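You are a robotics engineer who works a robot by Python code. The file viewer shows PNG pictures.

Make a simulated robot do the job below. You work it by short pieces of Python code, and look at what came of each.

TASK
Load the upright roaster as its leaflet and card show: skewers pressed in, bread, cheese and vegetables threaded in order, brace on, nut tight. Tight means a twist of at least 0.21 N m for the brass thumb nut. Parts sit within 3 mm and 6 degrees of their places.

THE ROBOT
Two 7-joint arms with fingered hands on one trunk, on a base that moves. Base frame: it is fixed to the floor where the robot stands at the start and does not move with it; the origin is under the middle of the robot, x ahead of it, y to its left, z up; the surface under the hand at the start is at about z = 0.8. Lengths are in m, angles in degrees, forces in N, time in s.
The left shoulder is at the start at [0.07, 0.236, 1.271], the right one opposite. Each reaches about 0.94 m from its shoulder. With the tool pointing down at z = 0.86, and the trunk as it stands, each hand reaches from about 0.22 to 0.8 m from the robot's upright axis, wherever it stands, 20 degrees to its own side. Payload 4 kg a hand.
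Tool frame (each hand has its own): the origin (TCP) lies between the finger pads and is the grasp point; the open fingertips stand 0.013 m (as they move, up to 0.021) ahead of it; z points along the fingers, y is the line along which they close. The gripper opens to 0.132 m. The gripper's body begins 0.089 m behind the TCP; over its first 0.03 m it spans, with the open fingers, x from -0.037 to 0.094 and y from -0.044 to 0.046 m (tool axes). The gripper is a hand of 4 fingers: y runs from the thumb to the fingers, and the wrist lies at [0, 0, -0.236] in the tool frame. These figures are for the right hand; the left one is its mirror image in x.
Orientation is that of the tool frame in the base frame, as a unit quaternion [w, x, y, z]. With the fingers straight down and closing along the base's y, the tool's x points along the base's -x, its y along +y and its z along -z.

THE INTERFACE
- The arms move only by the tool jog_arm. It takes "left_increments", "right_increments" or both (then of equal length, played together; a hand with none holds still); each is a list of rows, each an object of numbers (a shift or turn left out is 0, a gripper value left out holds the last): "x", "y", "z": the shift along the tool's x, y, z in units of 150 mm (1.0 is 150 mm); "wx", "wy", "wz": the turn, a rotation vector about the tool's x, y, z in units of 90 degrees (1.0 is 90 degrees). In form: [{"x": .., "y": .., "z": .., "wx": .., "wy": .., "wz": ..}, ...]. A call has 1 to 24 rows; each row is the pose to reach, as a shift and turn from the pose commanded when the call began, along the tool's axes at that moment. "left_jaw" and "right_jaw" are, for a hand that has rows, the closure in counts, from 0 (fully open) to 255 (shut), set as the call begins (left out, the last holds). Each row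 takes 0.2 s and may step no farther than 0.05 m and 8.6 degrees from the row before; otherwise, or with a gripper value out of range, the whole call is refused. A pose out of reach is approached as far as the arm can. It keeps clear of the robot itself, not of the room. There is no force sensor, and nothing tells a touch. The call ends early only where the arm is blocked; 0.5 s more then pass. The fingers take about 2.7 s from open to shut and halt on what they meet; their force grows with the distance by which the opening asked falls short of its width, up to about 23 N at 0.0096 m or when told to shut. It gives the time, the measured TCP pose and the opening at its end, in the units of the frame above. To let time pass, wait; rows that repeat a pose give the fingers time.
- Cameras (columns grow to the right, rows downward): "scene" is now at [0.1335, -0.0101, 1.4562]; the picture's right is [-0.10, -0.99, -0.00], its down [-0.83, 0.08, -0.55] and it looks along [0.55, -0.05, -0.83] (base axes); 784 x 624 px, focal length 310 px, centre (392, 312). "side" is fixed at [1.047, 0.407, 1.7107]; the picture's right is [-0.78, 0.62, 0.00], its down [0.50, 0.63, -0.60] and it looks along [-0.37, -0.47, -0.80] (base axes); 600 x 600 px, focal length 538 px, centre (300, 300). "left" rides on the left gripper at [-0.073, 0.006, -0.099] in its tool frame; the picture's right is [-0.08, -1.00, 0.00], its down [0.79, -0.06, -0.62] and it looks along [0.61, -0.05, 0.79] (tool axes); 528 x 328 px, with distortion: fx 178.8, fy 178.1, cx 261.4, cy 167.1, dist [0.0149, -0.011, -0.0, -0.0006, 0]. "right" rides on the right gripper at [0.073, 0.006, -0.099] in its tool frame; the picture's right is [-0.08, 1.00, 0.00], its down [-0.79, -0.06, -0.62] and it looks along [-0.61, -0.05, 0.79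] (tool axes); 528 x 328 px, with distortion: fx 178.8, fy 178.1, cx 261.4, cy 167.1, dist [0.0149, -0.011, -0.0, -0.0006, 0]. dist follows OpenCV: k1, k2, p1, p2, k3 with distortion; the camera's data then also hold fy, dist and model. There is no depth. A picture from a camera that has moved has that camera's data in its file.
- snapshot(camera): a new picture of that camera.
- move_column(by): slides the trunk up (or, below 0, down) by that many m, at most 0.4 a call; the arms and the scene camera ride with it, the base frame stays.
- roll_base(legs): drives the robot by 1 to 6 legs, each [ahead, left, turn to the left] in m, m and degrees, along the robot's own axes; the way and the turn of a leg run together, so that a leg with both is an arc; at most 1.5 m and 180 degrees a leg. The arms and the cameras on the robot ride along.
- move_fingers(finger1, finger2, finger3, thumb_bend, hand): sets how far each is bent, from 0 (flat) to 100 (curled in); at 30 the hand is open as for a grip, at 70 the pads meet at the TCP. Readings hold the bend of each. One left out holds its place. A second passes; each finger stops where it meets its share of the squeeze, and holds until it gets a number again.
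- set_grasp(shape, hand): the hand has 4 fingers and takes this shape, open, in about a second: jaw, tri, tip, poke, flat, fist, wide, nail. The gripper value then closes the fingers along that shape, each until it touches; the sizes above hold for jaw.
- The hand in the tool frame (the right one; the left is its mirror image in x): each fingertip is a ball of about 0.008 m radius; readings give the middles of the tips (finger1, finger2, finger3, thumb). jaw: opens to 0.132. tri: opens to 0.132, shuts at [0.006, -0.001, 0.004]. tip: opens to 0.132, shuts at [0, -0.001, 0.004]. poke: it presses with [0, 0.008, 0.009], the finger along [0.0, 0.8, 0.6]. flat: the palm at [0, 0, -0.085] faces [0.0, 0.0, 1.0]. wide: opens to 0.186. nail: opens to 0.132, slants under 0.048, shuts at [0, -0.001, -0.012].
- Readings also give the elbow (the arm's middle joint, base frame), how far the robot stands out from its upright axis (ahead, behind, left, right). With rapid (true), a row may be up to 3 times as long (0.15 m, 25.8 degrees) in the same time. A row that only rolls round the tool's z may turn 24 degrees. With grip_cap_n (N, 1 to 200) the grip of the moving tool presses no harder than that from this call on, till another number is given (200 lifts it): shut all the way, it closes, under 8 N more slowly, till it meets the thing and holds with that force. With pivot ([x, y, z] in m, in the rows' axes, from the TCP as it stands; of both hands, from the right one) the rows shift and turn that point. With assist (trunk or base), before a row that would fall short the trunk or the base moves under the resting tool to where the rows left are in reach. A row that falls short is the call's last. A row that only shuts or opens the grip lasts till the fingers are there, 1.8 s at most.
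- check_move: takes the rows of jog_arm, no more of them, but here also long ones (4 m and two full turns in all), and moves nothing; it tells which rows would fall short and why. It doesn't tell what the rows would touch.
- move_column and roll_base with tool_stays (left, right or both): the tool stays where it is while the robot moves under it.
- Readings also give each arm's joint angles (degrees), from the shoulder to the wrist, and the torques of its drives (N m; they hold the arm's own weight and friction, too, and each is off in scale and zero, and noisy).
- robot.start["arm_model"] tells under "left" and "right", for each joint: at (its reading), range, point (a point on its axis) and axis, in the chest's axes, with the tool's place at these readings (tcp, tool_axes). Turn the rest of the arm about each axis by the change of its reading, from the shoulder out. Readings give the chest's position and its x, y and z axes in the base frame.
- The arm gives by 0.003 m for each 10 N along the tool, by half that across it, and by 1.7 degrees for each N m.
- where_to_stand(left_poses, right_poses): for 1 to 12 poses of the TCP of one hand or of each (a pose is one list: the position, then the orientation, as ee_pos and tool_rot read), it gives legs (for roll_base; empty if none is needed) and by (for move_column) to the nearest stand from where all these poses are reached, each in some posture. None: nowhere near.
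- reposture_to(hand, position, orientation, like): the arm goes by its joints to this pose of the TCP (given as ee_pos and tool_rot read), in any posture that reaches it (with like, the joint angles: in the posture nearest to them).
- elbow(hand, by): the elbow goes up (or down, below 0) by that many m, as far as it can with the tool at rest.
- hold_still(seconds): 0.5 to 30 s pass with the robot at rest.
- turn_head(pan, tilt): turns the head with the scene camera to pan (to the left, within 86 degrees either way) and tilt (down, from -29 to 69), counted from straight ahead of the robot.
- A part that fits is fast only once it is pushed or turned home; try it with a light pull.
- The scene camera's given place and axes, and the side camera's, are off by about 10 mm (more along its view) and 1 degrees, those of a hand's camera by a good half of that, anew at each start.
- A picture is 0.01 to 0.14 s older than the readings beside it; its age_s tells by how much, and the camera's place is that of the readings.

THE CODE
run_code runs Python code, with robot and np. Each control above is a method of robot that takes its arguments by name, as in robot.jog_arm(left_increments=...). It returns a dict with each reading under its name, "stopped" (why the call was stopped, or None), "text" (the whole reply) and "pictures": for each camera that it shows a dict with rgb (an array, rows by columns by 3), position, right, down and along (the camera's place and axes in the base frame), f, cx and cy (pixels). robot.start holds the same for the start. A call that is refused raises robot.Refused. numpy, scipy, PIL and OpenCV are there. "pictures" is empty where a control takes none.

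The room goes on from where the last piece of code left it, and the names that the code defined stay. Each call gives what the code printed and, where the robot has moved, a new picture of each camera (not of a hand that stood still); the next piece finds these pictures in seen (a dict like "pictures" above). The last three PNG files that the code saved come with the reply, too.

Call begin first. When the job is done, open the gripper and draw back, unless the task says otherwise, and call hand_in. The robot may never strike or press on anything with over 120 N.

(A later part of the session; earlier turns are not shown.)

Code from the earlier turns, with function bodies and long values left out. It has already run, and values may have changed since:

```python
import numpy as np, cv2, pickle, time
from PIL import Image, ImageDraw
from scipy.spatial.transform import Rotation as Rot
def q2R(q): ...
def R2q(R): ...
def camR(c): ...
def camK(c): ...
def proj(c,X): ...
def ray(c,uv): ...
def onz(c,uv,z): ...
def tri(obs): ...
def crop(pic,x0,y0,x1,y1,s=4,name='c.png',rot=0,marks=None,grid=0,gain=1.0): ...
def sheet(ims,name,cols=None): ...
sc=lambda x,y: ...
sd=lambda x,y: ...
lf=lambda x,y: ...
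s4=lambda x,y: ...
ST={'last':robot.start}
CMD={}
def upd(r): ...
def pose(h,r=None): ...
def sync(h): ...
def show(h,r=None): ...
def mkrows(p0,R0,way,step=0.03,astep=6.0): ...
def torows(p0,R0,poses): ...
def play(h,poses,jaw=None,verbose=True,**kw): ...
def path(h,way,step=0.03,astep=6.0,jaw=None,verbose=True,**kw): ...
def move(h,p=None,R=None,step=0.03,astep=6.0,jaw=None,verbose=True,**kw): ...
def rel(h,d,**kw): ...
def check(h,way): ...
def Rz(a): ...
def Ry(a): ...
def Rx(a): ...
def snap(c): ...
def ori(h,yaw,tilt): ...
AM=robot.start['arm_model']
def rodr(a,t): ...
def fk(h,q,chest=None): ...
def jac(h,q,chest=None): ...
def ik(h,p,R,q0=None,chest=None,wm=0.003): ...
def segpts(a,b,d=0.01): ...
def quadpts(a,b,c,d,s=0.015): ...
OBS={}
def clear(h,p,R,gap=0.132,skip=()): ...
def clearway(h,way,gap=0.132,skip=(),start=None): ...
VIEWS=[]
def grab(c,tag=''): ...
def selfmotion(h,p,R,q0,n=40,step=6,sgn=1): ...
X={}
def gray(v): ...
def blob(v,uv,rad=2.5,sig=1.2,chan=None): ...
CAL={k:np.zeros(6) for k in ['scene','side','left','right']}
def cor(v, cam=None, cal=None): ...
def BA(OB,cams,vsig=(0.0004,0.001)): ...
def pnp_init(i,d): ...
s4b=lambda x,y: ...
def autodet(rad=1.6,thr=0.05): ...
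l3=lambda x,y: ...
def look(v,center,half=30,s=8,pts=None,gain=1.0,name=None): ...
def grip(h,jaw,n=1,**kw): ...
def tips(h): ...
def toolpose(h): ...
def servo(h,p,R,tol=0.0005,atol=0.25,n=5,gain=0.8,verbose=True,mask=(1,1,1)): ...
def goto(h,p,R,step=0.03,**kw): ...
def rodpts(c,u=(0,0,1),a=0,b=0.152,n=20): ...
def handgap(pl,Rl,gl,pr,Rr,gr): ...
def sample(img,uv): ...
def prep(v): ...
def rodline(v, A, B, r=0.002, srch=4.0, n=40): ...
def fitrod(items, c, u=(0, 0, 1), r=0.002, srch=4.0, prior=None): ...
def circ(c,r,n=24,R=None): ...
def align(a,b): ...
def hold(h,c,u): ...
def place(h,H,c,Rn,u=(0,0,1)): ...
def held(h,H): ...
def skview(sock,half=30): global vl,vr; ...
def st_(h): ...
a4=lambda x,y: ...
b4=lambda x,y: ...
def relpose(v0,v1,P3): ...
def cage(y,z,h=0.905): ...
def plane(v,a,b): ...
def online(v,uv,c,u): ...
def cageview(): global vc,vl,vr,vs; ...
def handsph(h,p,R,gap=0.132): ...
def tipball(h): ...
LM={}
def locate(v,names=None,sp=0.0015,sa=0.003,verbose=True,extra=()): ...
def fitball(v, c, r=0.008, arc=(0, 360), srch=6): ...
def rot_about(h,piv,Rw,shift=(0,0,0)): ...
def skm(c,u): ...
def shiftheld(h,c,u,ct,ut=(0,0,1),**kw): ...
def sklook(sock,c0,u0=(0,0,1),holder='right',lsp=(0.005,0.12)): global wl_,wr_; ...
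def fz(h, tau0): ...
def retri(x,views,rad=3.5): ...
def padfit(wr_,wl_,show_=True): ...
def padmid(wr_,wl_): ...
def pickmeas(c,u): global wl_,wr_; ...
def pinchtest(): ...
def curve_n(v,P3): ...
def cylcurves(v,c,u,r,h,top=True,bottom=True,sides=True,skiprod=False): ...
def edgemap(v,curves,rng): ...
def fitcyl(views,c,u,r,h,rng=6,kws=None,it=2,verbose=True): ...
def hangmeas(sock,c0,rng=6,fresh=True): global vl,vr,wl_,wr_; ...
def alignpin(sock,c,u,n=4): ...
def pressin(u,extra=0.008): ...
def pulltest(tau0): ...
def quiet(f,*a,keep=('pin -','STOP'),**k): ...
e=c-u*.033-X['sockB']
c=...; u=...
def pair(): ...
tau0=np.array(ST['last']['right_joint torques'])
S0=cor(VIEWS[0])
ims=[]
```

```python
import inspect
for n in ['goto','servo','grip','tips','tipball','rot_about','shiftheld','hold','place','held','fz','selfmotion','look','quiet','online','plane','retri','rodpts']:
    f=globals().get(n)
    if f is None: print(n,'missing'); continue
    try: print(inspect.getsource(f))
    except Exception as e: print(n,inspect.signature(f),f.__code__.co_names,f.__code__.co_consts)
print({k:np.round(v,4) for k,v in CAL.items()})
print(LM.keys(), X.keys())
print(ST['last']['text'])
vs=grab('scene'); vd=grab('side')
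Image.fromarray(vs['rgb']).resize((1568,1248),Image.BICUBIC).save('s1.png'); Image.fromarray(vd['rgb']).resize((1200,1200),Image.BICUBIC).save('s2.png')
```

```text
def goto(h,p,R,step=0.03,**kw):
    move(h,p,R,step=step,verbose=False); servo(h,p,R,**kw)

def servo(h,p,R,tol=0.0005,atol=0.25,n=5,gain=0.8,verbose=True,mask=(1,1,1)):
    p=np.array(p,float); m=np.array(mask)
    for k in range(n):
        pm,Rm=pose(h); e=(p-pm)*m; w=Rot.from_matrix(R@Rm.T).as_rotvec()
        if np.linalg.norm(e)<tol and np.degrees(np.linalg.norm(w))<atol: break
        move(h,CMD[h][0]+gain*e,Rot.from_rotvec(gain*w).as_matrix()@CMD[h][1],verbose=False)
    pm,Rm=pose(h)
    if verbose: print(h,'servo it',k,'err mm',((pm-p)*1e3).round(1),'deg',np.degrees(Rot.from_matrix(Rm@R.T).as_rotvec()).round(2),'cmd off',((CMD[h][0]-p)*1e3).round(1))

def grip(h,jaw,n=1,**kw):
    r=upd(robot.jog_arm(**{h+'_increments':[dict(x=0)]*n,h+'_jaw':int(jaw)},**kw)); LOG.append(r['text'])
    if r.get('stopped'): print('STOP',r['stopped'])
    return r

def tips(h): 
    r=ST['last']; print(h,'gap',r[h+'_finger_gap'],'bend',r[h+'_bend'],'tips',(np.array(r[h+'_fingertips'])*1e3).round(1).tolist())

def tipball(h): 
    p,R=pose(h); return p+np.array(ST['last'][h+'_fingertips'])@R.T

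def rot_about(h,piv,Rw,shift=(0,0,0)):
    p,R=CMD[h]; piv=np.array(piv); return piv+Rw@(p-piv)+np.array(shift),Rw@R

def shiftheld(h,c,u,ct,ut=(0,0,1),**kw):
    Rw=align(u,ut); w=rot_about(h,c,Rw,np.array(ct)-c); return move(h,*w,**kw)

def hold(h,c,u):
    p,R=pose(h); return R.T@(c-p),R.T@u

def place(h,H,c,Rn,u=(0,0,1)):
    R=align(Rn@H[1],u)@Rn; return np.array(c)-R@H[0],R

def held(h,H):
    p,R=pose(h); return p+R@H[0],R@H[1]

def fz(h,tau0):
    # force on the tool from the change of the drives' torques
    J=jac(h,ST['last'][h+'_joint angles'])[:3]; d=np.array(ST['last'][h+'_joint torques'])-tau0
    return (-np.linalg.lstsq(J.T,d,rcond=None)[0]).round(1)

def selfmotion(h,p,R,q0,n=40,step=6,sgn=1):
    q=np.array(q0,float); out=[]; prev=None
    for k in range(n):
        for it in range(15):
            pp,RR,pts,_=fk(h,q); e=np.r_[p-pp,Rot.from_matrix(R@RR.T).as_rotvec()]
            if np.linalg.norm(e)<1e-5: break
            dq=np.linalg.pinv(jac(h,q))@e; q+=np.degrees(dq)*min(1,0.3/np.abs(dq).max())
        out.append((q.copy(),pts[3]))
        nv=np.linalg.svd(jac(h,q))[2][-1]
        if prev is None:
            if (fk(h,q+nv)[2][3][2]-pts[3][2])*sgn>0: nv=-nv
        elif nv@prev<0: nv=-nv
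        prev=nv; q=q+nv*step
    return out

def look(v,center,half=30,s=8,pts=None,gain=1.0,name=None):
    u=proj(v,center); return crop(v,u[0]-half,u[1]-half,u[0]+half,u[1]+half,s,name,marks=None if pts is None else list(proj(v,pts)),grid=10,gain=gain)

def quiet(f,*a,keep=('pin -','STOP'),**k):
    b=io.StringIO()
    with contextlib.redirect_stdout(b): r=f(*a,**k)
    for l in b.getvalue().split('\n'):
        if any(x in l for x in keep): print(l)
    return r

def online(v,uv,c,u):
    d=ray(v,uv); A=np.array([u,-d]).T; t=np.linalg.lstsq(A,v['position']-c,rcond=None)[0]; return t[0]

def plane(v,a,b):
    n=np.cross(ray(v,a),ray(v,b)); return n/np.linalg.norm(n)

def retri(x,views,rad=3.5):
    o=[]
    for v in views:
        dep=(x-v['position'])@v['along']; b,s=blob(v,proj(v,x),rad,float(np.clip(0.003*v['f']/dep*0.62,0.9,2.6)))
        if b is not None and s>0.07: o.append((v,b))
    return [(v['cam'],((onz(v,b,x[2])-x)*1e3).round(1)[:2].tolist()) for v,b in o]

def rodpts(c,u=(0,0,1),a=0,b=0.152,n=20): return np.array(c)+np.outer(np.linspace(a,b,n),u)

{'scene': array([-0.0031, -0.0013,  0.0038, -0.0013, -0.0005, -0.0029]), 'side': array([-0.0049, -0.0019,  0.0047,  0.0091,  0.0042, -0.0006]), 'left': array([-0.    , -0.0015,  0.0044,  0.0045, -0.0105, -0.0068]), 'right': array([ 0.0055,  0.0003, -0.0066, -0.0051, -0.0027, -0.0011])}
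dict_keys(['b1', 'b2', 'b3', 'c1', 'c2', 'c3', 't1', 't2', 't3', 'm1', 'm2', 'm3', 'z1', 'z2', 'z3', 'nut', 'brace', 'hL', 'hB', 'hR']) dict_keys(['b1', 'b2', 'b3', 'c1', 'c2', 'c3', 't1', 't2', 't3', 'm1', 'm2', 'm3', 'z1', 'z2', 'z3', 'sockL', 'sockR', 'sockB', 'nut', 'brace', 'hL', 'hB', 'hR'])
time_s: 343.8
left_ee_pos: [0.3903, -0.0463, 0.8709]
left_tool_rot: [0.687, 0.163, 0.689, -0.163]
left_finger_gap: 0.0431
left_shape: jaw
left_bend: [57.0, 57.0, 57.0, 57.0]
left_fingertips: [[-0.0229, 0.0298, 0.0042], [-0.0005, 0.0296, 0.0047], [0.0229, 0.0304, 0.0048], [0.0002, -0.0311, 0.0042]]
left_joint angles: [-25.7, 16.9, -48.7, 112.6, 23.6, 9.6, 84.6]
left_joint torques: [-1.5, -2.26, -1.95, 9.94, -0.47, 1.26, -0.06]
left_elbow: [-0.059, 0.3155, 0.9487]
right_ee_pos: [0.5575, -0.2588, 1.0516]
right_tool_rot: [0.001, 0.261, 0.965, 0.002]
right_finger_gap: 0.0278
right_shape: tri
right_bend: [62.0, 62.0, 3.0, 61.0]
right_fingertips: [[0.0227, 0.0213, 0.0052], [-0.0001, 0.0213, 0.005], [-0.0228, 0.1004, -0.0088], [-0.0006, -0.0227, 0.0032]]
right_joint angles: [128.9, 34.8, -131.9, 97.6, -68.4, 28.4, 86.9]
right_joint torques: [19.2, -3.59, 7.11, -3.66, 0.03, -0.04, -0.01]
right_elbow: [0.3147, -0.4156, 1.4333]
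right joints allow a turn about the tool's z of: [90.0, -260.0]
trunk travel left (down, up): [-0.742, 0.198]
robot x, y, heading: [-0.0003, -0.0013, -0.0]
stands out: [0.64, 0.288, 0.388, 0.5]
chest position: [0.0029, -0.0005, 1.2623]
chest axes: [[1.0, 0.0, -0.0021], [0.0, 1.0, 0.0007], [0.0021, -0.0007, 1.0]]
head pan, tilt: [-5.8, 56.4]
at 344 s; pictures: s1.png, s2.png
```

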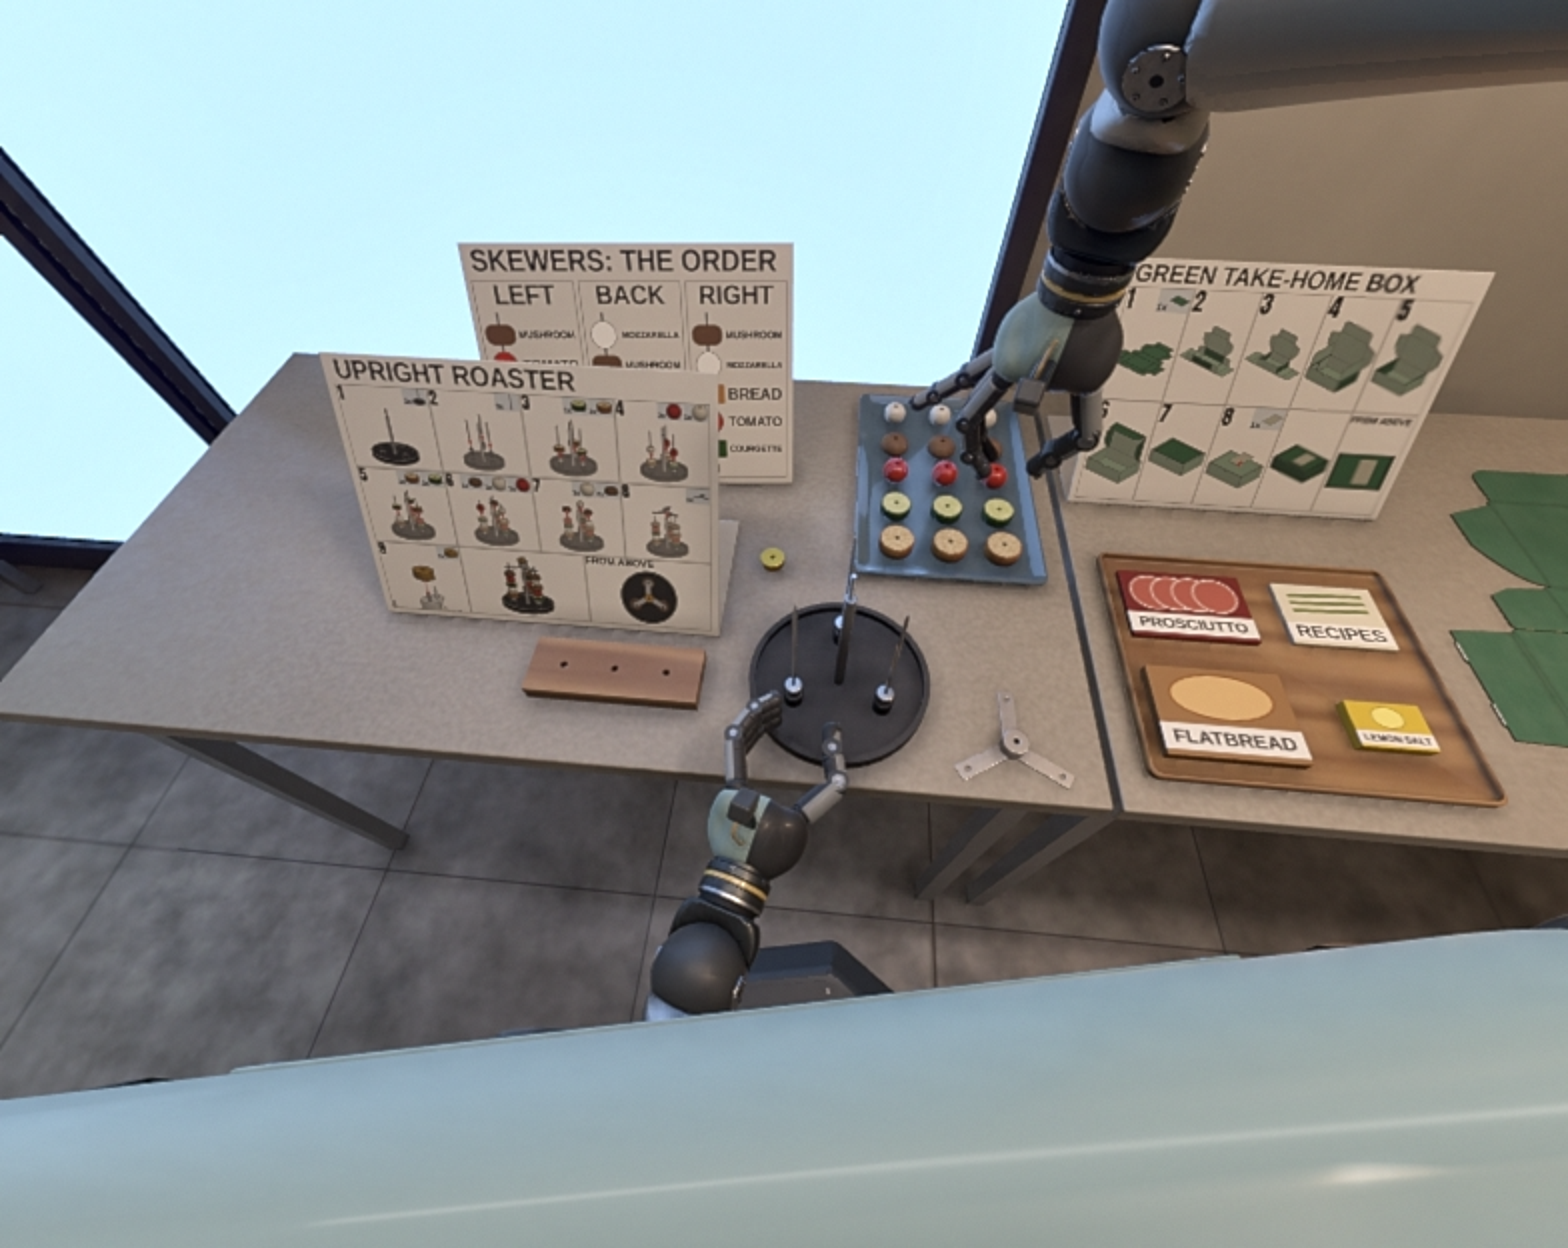

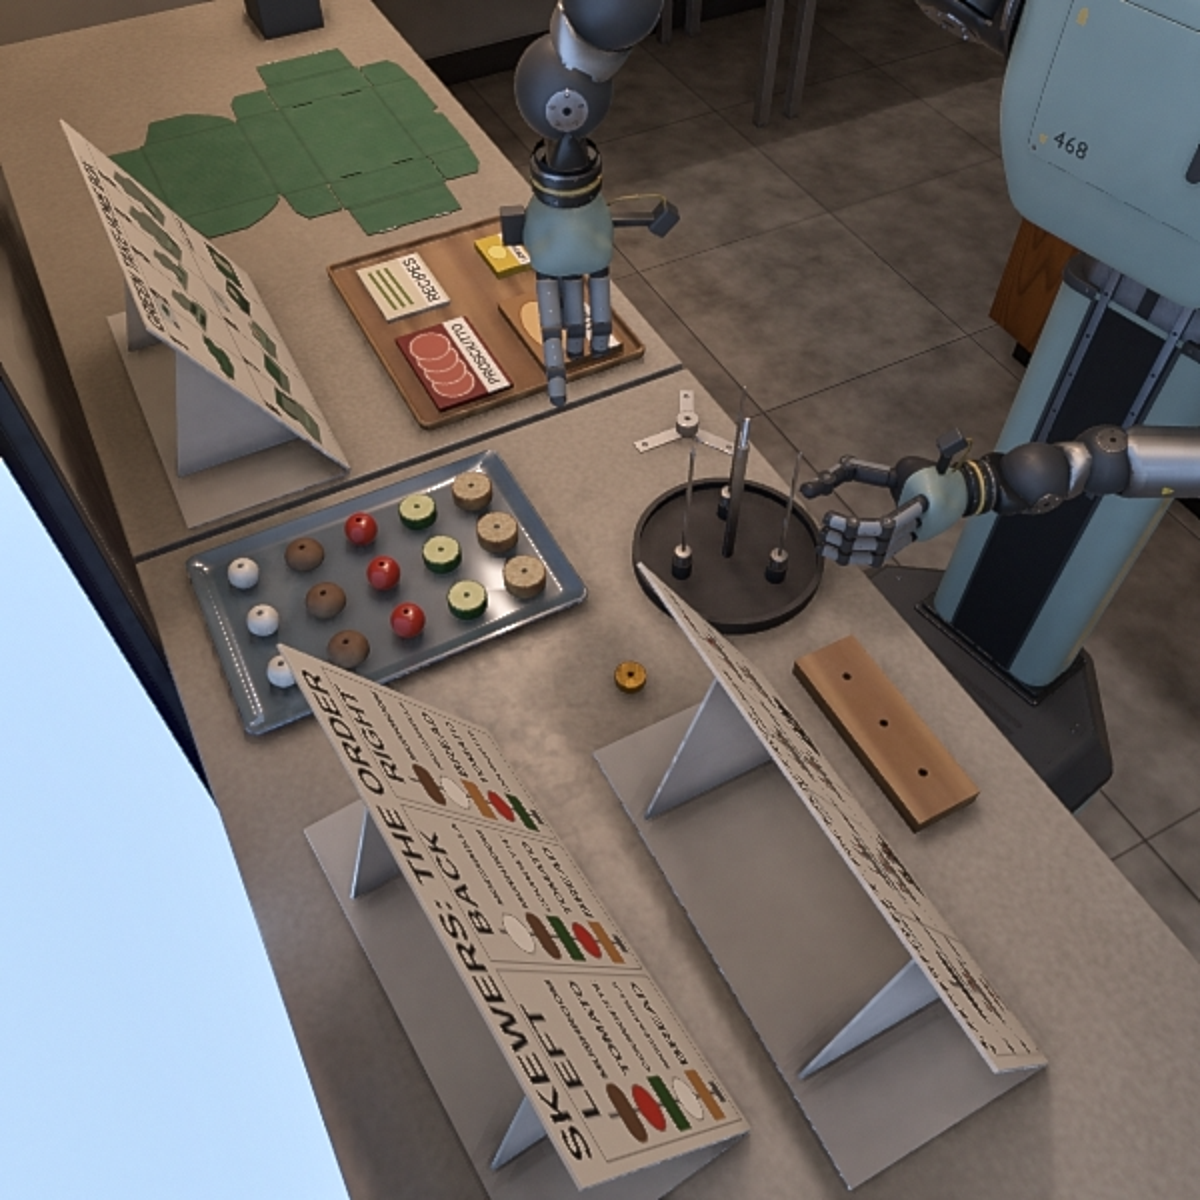

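```python
print(np.array(AM['right']['range']).tolist())
_,_,P_,_=fk('right',ST['last']['right_joint angles']); print(P_.round(3)); print('upper',np.linalg.norm(P_[3]-P_[1]),'fore',np.linalg.norm(P_[5]-P_[3]))
C0=np.array([0.003,-0.0005,1.262])
qs=[ST['last']['right_joint angles'],[100,30,-100,40,-60,40,60],[60,30,-60,60,-30,40,0]]
def best(h,p,R,ch,qs=qs):
    o=[ik(h,p,R,q0=q,chest=ch) for q in qs]; o.sort(key=lambda a:(a[1]+a[2]>1,-a[3])); return o[0]
for d in (0.10,0.14,0.18):
  for dz in (0,-0.15):
    ch=(C0+[d,0,dz],np.eye(3)); out=[]
    for k in ('t1','m1','z1','z3'):
        for tl in (0,-15):
            q,e,a,mg,el=best('right',np.r_[X[k][:2],0.822],ori('right',169.4,tl),ch); out.append((k,tl,e,a,int(q[3]),int(q[5])))
    print(d,dz,out)
for d in (0.0,0.10,0.14,0.18):
  for dz in (0,0.15):
    ch=(C0+[d,0,dz],np.eye(3)); print('--',d,dz)
    for k,yw in (('L',250),('R',215),('B',200)):
        for tl in (0,-15):
            q,e,a,mg,el=best('right',np.r_[X['sock'+k][:2],1.03],ori('right',yw,tl),ch); print(k,tl,q,e,a,mg,el)
```

```text
[[-66.0, 170.0], [-23.0, 147.0], [-147.0, 147.0], [2.0, 144.0], [-84.0, 84.0], [-115.0, 115.0], [-172.0, 172.0]]
[[ 0.069 -0.161  1.263]
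 [ 0.069 -0.234  1.263]
 [ 0.135 -0.293  1.317]
 [ 0.314 -0.413  1.434]
 [ 0.522 -0.237  1.36 ]
 [ 0.553 -0.258  1.291]
 [ 0.554 -0.258  1.236]]
upper 0.3487567889396429 fore 0.3191461466795244
0.1 0 [('t1', 0, np.float64(0.0), np.float64(0.0), 32, 28), ('t1', -15, np.float64(0.0), np.float64(0.0), 64, -3), ('m1', 0, np.float64(24.1), np.float64(3.7), 18, 46), ('m1', -15, np.float64(0.0), np.float64(0.0), 31, 5), ('z1', 0, np.float64(61.3), np.float64(8.9), 16, 44), ('z1', -15, np.float64(23.5), np.float64(3.0), 14, 36), ('z3', 0, np.float64(55.0), np.float64(8.1), 15, 46), ('z3', -15, np.float64(14.9), np.float64(1.9), 13, 40)]
0.1 -0.15 [('t1', 0, np.float64(0.0), np.float64(0.0), 49, 36), ('t1', -15, np.float64(0.0), np.float64(0.0), 74, 6), ('m1', 0, np.float64(17.0), np.float64(2.9), 24, 52), ('m1', -15, np.float64(0.0), np.float64(0.0), 47, 13), ('z1', 0, np.float64(51.0), np.float64(8.4), 21, 50), ('z1', -15, np.float64(11.1), np.float64(1.7), 18, 43), ('z3', 0, np.float64(46.6), np.float64(7.8), 21, 50), ('z3', -15, np.float64(4.3), np.float64(0.7), 17, 45)]
0.14 0 [('t1', 0, np.float64(0.0), np.float64(0.0), 55, 15), ('t1', -15, np.float64(0.0), np.float64(0.0), 76, -10), ('m1', 0, np.float64(2.4), np.float64(0.4), 19, 47), ('m1', -15, np.float64(0.0), np.float64(0.0), 54, -2), ('z1', 0, np.float64(38.1), np.float64(5.7), 17, 46), ('z1', -15, np.float64(0.0), np.float64(0.0), 21, 34), ('z3', 0, np.float64(32.5), np.float64(5.0), 16, 47), ('z3', -15, np.float64(0.0), np.float64(0.0), 23, 23)]
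0.14 -0.15 [('t1', 0, np.float64(0.0), np.float64(0.0), 67, 28), ('t1', -15, np.float64(0.0), np.float64(0.0), 86, 3), ('m1', 0, np.float64(0.0), np.float64(0.0), 36, 49), ('m1', -15, np.float64(0.0), np.float64(0.0), 65, 8), ('z1', 0, np.float64(29.9), np.float64(5.0), 23, 51), ('z1', -15, np.float64(0.0), np.float64(0.0), 31, 23), ('z3', 0, np.float64(26.3), np.float64(4.5), 22, 50), ('z3', -15, np.float64(0.0), np.float64(0.0), 37, 16)]
0.18 0 [('t1', 0, np.float64(0.0), np.float64(0.0), 70, 8), ('t1', -15, np.float64(0.0), np.float64(0.0), 87, -14), ('m1', 0, np.float64(0.0), np.float64(0.0), 42, 21), ('m1', -15, np.float64(0.0), np.float64(0.0), 69, -6), ('z1', 0, np.float64(15.8), np.float64(2.5), 19, 47), ('z1', -15, np.float64(0.0), np.float64(0.0), 42, 2), ('z3', 0, np.float64(11.1), np.float64(1.7), 18, 48), ('z3', -15, np.float64(0.0), np.float64(0.0), 47, 1)]
0.18 -0.15 [('t1', 0, np.float64(0.0), np.float64(0.0), 80, 23), ('t1', -15, np.float64(0.0), np.float64(0.0), 97, 0), ('m1', 0, np.float64(0.0), np.float64(0.0), 56, 32), ('m1', -15, np.float64(0.0), np.float64(0.0), 79, 4), ('z1', 0, np.float64(9.6), np.float64(1.7), 25, 52), ('z1', -15, np.float64(0.0), np.float64(0.0), 55, 10), ('z3', 0, np.float64(6.8), np.float64(1.2), 24, 51), ('z3', -15, np.float64(0.0), np.float64(0.0), 58, 8)]
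-- 0.0 0
L 0 [ 124.5   16.1 -117.   113.1  -61.9   24.3   25.1] 0.0 0.0 22.1 [ 0.36 -0.3   1.45]
L -15 [ 116.5   32.  -108.6  122.3  -60.    11.6   22.5] 0.0 0.0 21.7 [ 0.35 -0.39  1.39]
R 0 [ 126.9   32.4 -119.9  124.2  -65.7   20.8   53.1] 0.0 0.0 18.3 [ 0.32 -0.4   1.44]
R -15 [ 122.4   45.2 -112.8  135.8  -65.6    4.2   54.9] 0.0 0.0 8.2 [ 0.3  -0.46  1.4 ]
B 0 [ 123.    21.3 -122.9  101.7  -64.5   26.2   57.4] 0.0 0.0 19.5 [ 0.36 -0.34  1.43]
B -15 [ 120.3   31.9 -115.8  115.9  -63.7    5.9   63. ] 0.0 0.0 20.3 [ 0.34 -0.39  1.41]
-- 0.0 0.15
L 0 [ 102.5   14.6 -118.8  107.5  -62.     4.4   20.8] 0.0 0.0 22.0 [ 0.41 -0.29  1.47]
L -15 [  92.1   31.4 -108.3  116.   -58.9   -8.9   11.6] 0.0 0.0 25.1 [ 0.38 -0.39  1.42]
R 0 [ 102.8   31.5 -120.2  118.3  -64.2   -0.9   48.6] 0.0 0.0 19.8 [ 0.37 -0.39  1.47]
R -15 [  92.9   45.3 -110.8  128.7  -62.9  -20.4   43.7] 0.0 0.0 15.3 [ 0.33 -0.46  1.42]
B 0 [ 101.2   21.8 -119.7   96.2  -63.6    7.9   53.5] 0.0 0.0 20.4 [ 0.4  -0.34  1.46]
B -15 [  95.4   32.5 -112.1  109.8  -61.8  -14.3   54.9] 0.0 0.0 22.2 [ 0.38 -0.4   1.43]
-- 0.1 0
L 0 [ 126.4   18.  -110.3  131.6  -60.8   20.7   42.7] 0.0 0.0 12.4 [ 0.45 -0.31  1.46]
L -15 [ 119.4   32.8 -105.1  140.9  -59.6    7.2   40. ] 0.0 0.0 3.1 [ 0.44 -0.4   1.41]
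R 0 [110.7  39.3 -93.1 143.  -83.   17.9  69.4] 1.2 0.1 1.0 [ 0.44 -0.43  1.36]
R -15 [104.3  45.4 -87.6 143.  -83.    7.7  64.1] 40.3 4.9 1.0 [ 0.43 -0.46  1.33]
B 0 [ 126.3   27.7 -118.1  123.4  -64.2   21.4   72.7] 0.0 0.0 19.8 [ 0.44 -0.37  1.44]
B -15 [ 125.    34.6 -114.2  136.   -64.4    2.9   79.4] 0.0 0.0 8.0 [ 0.42 -0.41  1.43]
-- 0.1 0.15
L 0 [ 103.5   13.4 -118.7  125.3  -61.6   -3.1   37.8] 0.0 0.0 18.7 [ 0.51 -0.29  1.48]
L -15 [  92.5   30.8 -111.2  133.4  -60.   -18.9   26.8] 0.0 0.0 10.6 [ 0.48 -0.39  1.42]
R 0 [ 103.1   31.8 -121.7  136.5  -64.5   -9.4   64.5] 0.0 0.0 7.5 [ 0.47 -0.39  1.47]
R -15 [ 71.3  47.4 -90.6 143.  -83.  -31.   57.3] 8.9 0.7 1.0 [ 0.41 -0.47  1.33]
B 0 [ 102.9   26.2 -119.9  117.6  -63.3   -0.3   68.2] 0.0 0.0 20.7 [ 0.49 -0.36  1.47]
B -15 [  98.    33.4 -116.6  128.8  -63.4  -22.3   71. ] 0.0 0.0 15.2 [ 0.47 -0.4   1.44]
-- 0.14 0
L 0 [ 127.    17.3 -106.9  138.1  -60.    19.9   50.8] 0.0 0.0 5.9 [ 0.49 -0.31  1.46]
L -15 [ 96.8  30.2 -79.  143.  -83.    6.6  44.8] 15.0 1.8 1.0 [ 0.52 -0.38  1.31]
R 0 [110.1  36.3 -92.  143.  -83.   20.9  72.4] 26.2 3.2 1.0 [ 0.49 -0.41  1.37]
R -15 [105.1  42.2 -87.7 143.  -83.   11.1  67.3] 66.0 8.0 1.0 [ 0.48 -0.44  1.34]
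B 0 [ 127.1   29.2 -115.8  131.3  -64.1   20.2   79.4] 0.0 0.0 12.7 [ 0.47 -0.38  1.44]
B -15 [107.8  37.4 -91.6 143.  -83.    1.1  86.4] 0.5 0.1 1.0 [ 0.49 -0.42  1.35]
-- 0.14 0.15
L 0 [ 103.6   10.9 -118.6  131.4  -61.5   -6.1   45.5] 0.0 0.0 12.6 [ 0.55 -0.27  1.48]
L -15 [  93.3   28.  -113.5  139.4  -60.2  -23.3   34.5] 0.0 0.0 4.6 [ 0.53 -0.37  1.42]
R 0 [ 102.7   29.6 -122.6  143.   -64.7  -13.3   72.2] 0.0 0.0 1.0 [ 0.52 -0.38  1.47]
R -15 [ 69.8  45.  -93.5 143.  -83.  -33.1  59.8] 34.4 2.7 1.0 [ 0.46 -0.46  1.32]
B 0 [ 103.1   26.6 -120.2  125.1  -63.4   -3.5   74.5] 0.0 0.0 18.9 [ 0.53 -0.36  1.47]
B -15 [  99.4   31.4 -119.2  135.6  -63.9  -25.7   78.9] 0.0 0.0 8.4 [ 0.52 -0.39  1.45]
-- 0.18 0
L 0 [106.5  16.5 -84.4 143.  -83.   18.   58.4] 2.1 0.3 1.0 [ 0.58 -0.3   1.36]
L -15 [ 97.9  25.  -79.2 143.  -83.    8.9  50.1] 37.5 4.5 1.0 [ 0.57 -0.35  1.32]
R 0 [109.2  32.3 -90.6 143.  -83.   23.7  76.7] 50.7 6.1 1.0 [ 0.54 -0.39  1.37]
R -15 [106.   37.2 -87.5 143.  -83.   14.3  72.3] 91.0 11.1 1.0 [ 0.53 -0.42  1.35]
B 0 [ 127.8   29.9 -113.1  138.8  -63.6   19.4   86.7] 0.0 0.0 5.2 [ 0.5  -0.38  1.45]
B -15 [108.7  33.9 -91.4 143.  -83.    4.7  90. ] 25.4 3.0 1.0 [ 0.54 -0.4   1.36]
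-- 0.18 0.15
L 0 [ 103.6    7.1 -118.4  136.9  -61.4   -9.1   54. ] 0.0 0.0 7.1 [ 0.59 -0.25  1.48]
L -15 [ 72.6  28.3 -94.3 143.  -83.  -28.9  41.2] 6.1 0.5 1.0 [ 0.55 -0.37  1.32]
R 0 [  83.8   31.8 -105.3  143.   -83.   -15.7   75.8] 21.2 2.2 1.0 [ 0.56 -0.39  1.37]
R -15 [ 68.5  41.2 -98.1 143.  -83.  -36.8  64.1] 59.0 4.3 1.0 [ 0.51 -0.44  1.31]
B 0 [ 103.2   25.8 -120.6  132.   -63.4   -6.8   81.4] 0.0 0.0 12.0 [ 0.57 -0.36  1.47]
B -15 [ 101.2   27.  -122.7  141.9  -63.9  -29.4   88.4] 0.0 0.0 2.1 [ 0.57 -0.37  1.46]
at 344 s; pictures: none, as the robot has not moved
```

```python
pl,Rl=CMD['left']
LOBS=(np.array([0.395,0.055,0.97]),ori('left',-60,90))
way=[(pl-Rl[:,2]*0.045,Rl),(pl-Rl[:,2]*0.045+[0,0.03,0.05],Rl),LOBS]
print(clearway('left',way,0.045)); t=check('left',way); print(t[:200])
assert 'every row' in t
path('left',way,step=0.025); grip('left',250,grip_cap_n=5)
upd(robot.set_grasp(shape='jaw',hand='right'))
YT=169.4
way=[(np.r_[X['b1'][:2],1.03],ori('right',YT,0)),(np.r_[X['b1'][:2],0.89],None)]
print(clearway('right',way,0.06)); t=check('right',way); print(t[:200])
assert 'every row' in t
path('right',way,step=0.025,jaw=150,grip_cap_n=5); tips('right')
v=grab('right'); vb=locate(cor(v))
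crop(v,100,20,420,328,4,'a.png',marks=[proj(vb,X[k]) for k in LM if k[0] in 'bct' and len(k)==2],grid=20)
```

```text
{'rim': 0.02, 'table': 0.033, 'skL': 0.051, 'skR': 0.086}
every row is in reach
left fingertips at the last pose, as now bent (base frame): [[0.423, 0.067, 0.993], [0.423, 0.067, 0.97], [0.423, 0.067, 0.947], [0.369, 0.038, 0.97]]
left t 346.5 p [0.3955 0.0578 0.9704] err mm [0.5 2.8 0.4] deg [ 0.22  0.06 -0.09] gap 0.0431 q [-15.5, 57.9, -32.1, 129.8, -2.3, 13.7, 122.5] stop None
{'skB': 0.072, 'table': 0.076, 'rim': 0.102, 'post': 0.117}
every row is in reach
right fingertips at the last pose, as now bent (base frame): [[0.653, -0.136, 0.884], [0.675, -0.14, 0.885], [0.7, -0.134, 0.888], [0.649, -0.278, 0.887]]
right t 352.9 p [ 0.6625 -0.2056  0.8919] err mm [-1.6  1.8  1.9] deg [ 0.    0.   -0.07] gap 0.0541 q [99.7, 17.8, -125.7, 62.1, -64.2, 22.8, 57.3] stop None
right gap 0.0541 bend [54.0, 54.0, 54.0, 54.0] tips [[22.9, 34.5, 4.6], [0.3, 35.3, 5.9], [-22.6, 34.8, 4.9], [0.0, -37.2, 3.4]]
locate right {'b1': 0.3, 'b2': 0.4, 'b3': 0.3, 'c1': 0.2, 'c3': 0.2, 't1': 0.5, 't2': 0.3, 'm1': 0.2, 'm2': 0.2, 'm3': 0.2, 'z1': 0.3, 'z2': 0.4, 'z3': 0.2, 'nut': 0.2} shift [-0.2 -2.1 -0.1] [-0.07 -0.01 -0.01]
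at 353 s; pictures: scene, right, left, side, a.png
```

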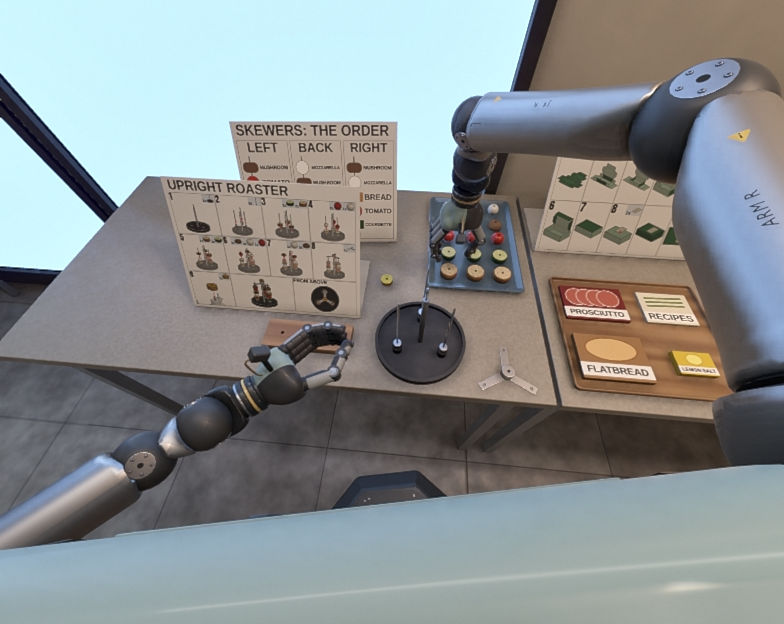

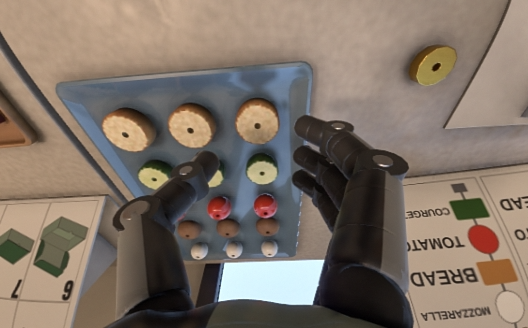

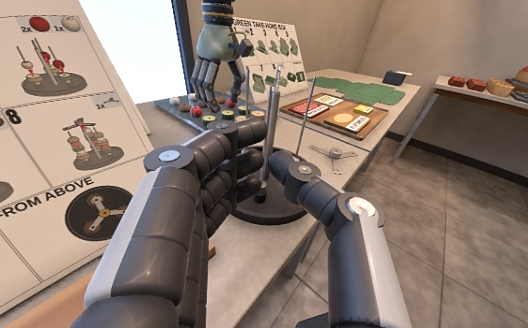

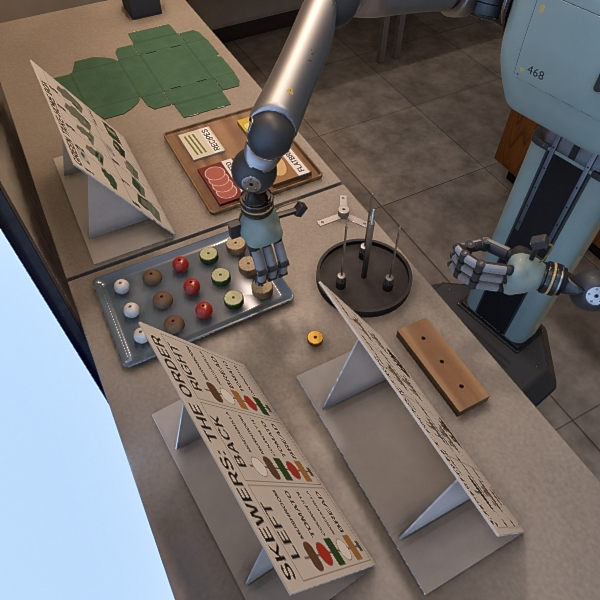

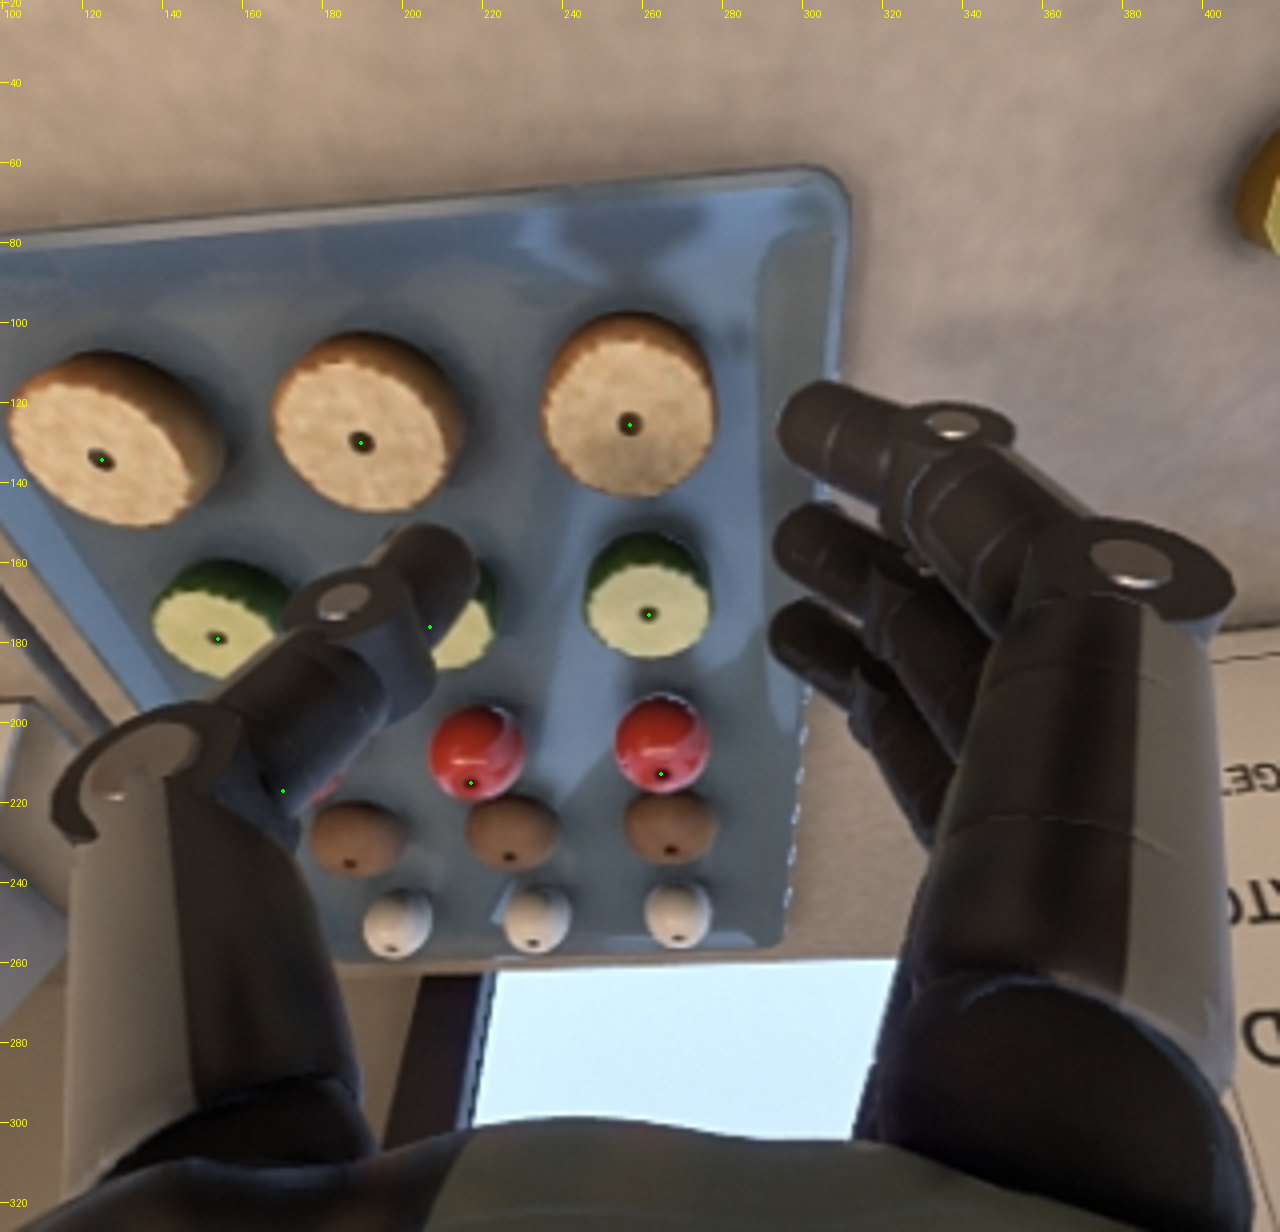

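```python
vc=cor(v); pR,RR=pose('right')
def intool(vc,uv,xpl):
    d=RR.T@ray(vc,uv); o=RR.T@(vc['position']-pR); return o+d*(xpl-o[0])/d[0]
for n,uv,xp in [('th dist',(185.5,169.5),0.010),('th mid',(135,210),0.011),('f1 dist',(337.5,125.5),0.033),('f1 mid',(382,161),0.034),('f1 ball',(305.5,126.5),0.023),('th ball',(207,161),0.0)]:
    print(n,(intool(vc,uv,xp)*1e3).round(1))
# piece sizes
def scanr(v,c,rs,z=None):
    out=[]
    for r in rs:
        o,s,U=edgemap(v,[circ(c,r,40)],1.0); out.append(s)
    return rs[int(np.argmax(out))],round(max(out),2)
for k in ('b1','b2','c1'): print(k,scanr(vb,X[k],np.arange(0.016,0.025,0.00025)))
for k,zc in (('t1',0.820),('t2',0.820),('m1',0.815),('z1',0.818),('z2',0.818)):
    o=[(fitball(vb,np.r_[X[k][:2],zc],r,srch=2),r) for r in np.arange(0.012,0.022,0.00025)]; (u0,U,s),r=max(o,key=lambda a:a[0][2])
    print(k,'r',round(r,5),round(s,2),'centre z',round(X[k][2]+online(vb,u0,X[k],np.array([0,0,1.])),4))
vs=locate(cor(grab('scene'))); vd=locate(cor(grab('side')))
sheet([look(vd,X['b1'],35,9),look(vs,X['b1'],35,9)],'a.png')
ex=Rz(-10.6)[:,0]; ey=Rz(-10.6)[:,1]
for n,uv in [('front outer',(250,64.8)),('front inner',(250,69)),('side outer',(310.5,100)),('side floor',(288.5,100))]:
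    print(n,[(((onz(vb,uv,z)-X['b1'])@np.c_[ex,ey])*1e3).round(1).tolist() for z in (0.804,0.812,0.82)])
```

```text
th dist [ 10.  -42.1 -15.8]
th mid [ 11.  -56.5 -47.6]
f1 dist [ 33.   49.1 -14.7]
f1 mid [ 34.   54.6 -48.8]
f1 ball [23.  36.9  6.8]
th ball [  0.  -36.3   6.2]
b1 (np.float64(0.021000000000000005), 0.63)
b2 (np.float64(0.021250000000000005), 0.73)
c1 (np.float64(0.018750000000000003), 0.74)
t1 r 0.0175 0.53 centre z 0.8234
t2 r 0.01775 0.43 centre z 0.8221
m1 r 0.01775 0.27 centre z 0.8126
z1 r 0.01625 0.47 centre z 0.8196
z2 r 0.016 0.44 centre z 0.8196
locate scene {'b1': 0.2, 'b2': 0.2, 'b3': 0.0, 'c1': 0.2, 'c2': 1.0, 'c3': 0.0, 'm3': 0.5, 'nut': 0.1, 'brace': 0.3, 'hL': 0.4, 'hB': 0.3, 'hR': 0.2} shift [ 0.5  0.3 -0.6] [-0.01  0.02 -0.01]
locate side {'b1': 0.6, 'b2': 0.2, 'b3': 0.1, 'c1': 0.0, 'c2': 0.0, 'c3': 0.1, 't1': 0.2, 't2': 0.1, 't3': 0.0, 'm1': 0.0, 'm2': 0.1, 'm3': 0.1, 'z1': 0.0, 'z2': 0.0, 'z3': 0.1, 'nut': 0.1, 'brace': 0.2, 'hL': 0.2, 'hB': 0.2, 'hR': 0.1} shift [0.1 0.4 0.2] [-0.    0.02  0.02]
front outer [[-51.5, -2.2], [-52.7, -1.7], [-53.9, -1.1]]
front inner [[-48.0, -2.6], [-49.4, -2.1], [-50.7, -1.5]]
side outer [[-14.3, 57.5], [-17.0, 55.6], [-19.8, 53.6]]
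side floor [[-16.1, 34.4], [-18.8, 33.4], [-21.4, 32.5]]
at 353 s; pictures: a.png
```

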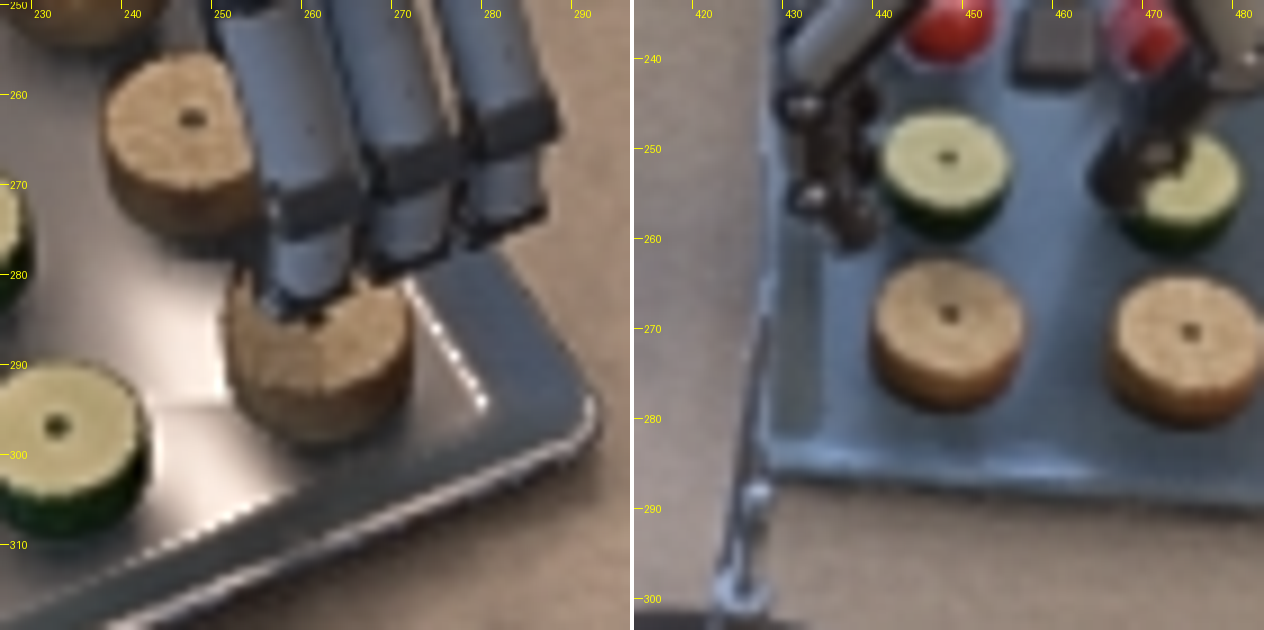

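```python
src='''
GP=np.array([-0.0005,0.0,0.0045])
def see(h='right',verbose=False,**kw):
    # located camera view, and the tool pose that goes with it
    v=cor(grab(h)); c=locate(v,verbose=verbose,**kw); p,R=pose(h)
    D=camR(c)@camR(v).T; c['tp']=c['position']+D@(p-v['position']); c['tR']=D@R
    return c
LASTD={'right':np.zeros(3),'left':np.zeros(3)}
def nudge(h,e,w=None,dead=0.0003,**kw):
    e=np.array(e,float); g=np.where((e*LASTD[h]>=0)|(np.abs(e)>0.003),0.9,0.55); d=np.where(np.abs(e)>dead,e*g,0)
    LASTD[h]=np.where(d!=0,d,LASTD[h]); R=CMD[h][1] if w is None else Rot.from_rotvec(w).as_matrix()@CMD[h][1]
    return move(h,CMD[h][0]+d,R,verbose=False,**kw)
def steer(target,gp=None,tol=0.0006,ztol=0.001,n=5,h='right',verbose=True):
    gp=GP if gp is None else gp; log=[]
    for i in range(n+1):
        c=see(h); e=np.array(target)-(c['tp']+c['tR']@gp); log.append((e*1e3).round(1).tolist())
        if (np.abs(e[:2]).max()<tol and abs(e[2])<ztol) or i==n: break
        nudge(h,e)
    if verbose: print('steer',log)
    return c,e
'''
open('lib9.py','w').write(src); exec(src)
grip('right',161,grip_cap_n=5)
tg=X['b1'].copy()
c=see(); e=np.r_[tg[:2],0.842]-(c['tp']+c['tR']@GP); rel('right',e,step=0.015,verbose=False)
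c,e=steer(np.r_[tg[:2],0.842]); tips('right')
assert np.abs(e).max()<0.0012
rel('right',[0,0,-0.012],step=0.006,verbose=False); c,e=steer(np.r_[tg[:2],0.830],tol=0.001,n=2)
rel('right',[0,0,-0.0125],step=0.005,verbose=False); c,e=steer(np.r_[tg[:2],0.8175],tol=0.0007,n=3)
show('right')
crop(c,170,70,370,230,5,'a.png',marks=list(proj(c,circ(X['b1'],0.021)))+list(proj(c,circ(X['b2'],0.021))),grid=20)
```

```text
steer [[-1.0, 1.3, -0.1], [-0.1, -0.6, 1.7], [0.3, -0.6, -1.6], [1.3, -0.1, 0.9], [-0.3, -3.5, -1.4], [0.5, 1.5, -1.3]]
right gap 0.0479 bend [55.0, 55.0, 55.0, 56.0] tips [[23.2, 32.3, 5.1], [0.0, 33.8, 5.5], [-22.8, 31.4, 4.3], [-0.6, -33.4, 4.1]]
Traceback (most recent call last):
  File "code91", line 27, in <module>
    assert np.abs(e).max()<0.0012
           ^^^^^^^^^^^^^^^^^^^^^^
AssertionError
at 358 s; pictures: scene, right, side
```

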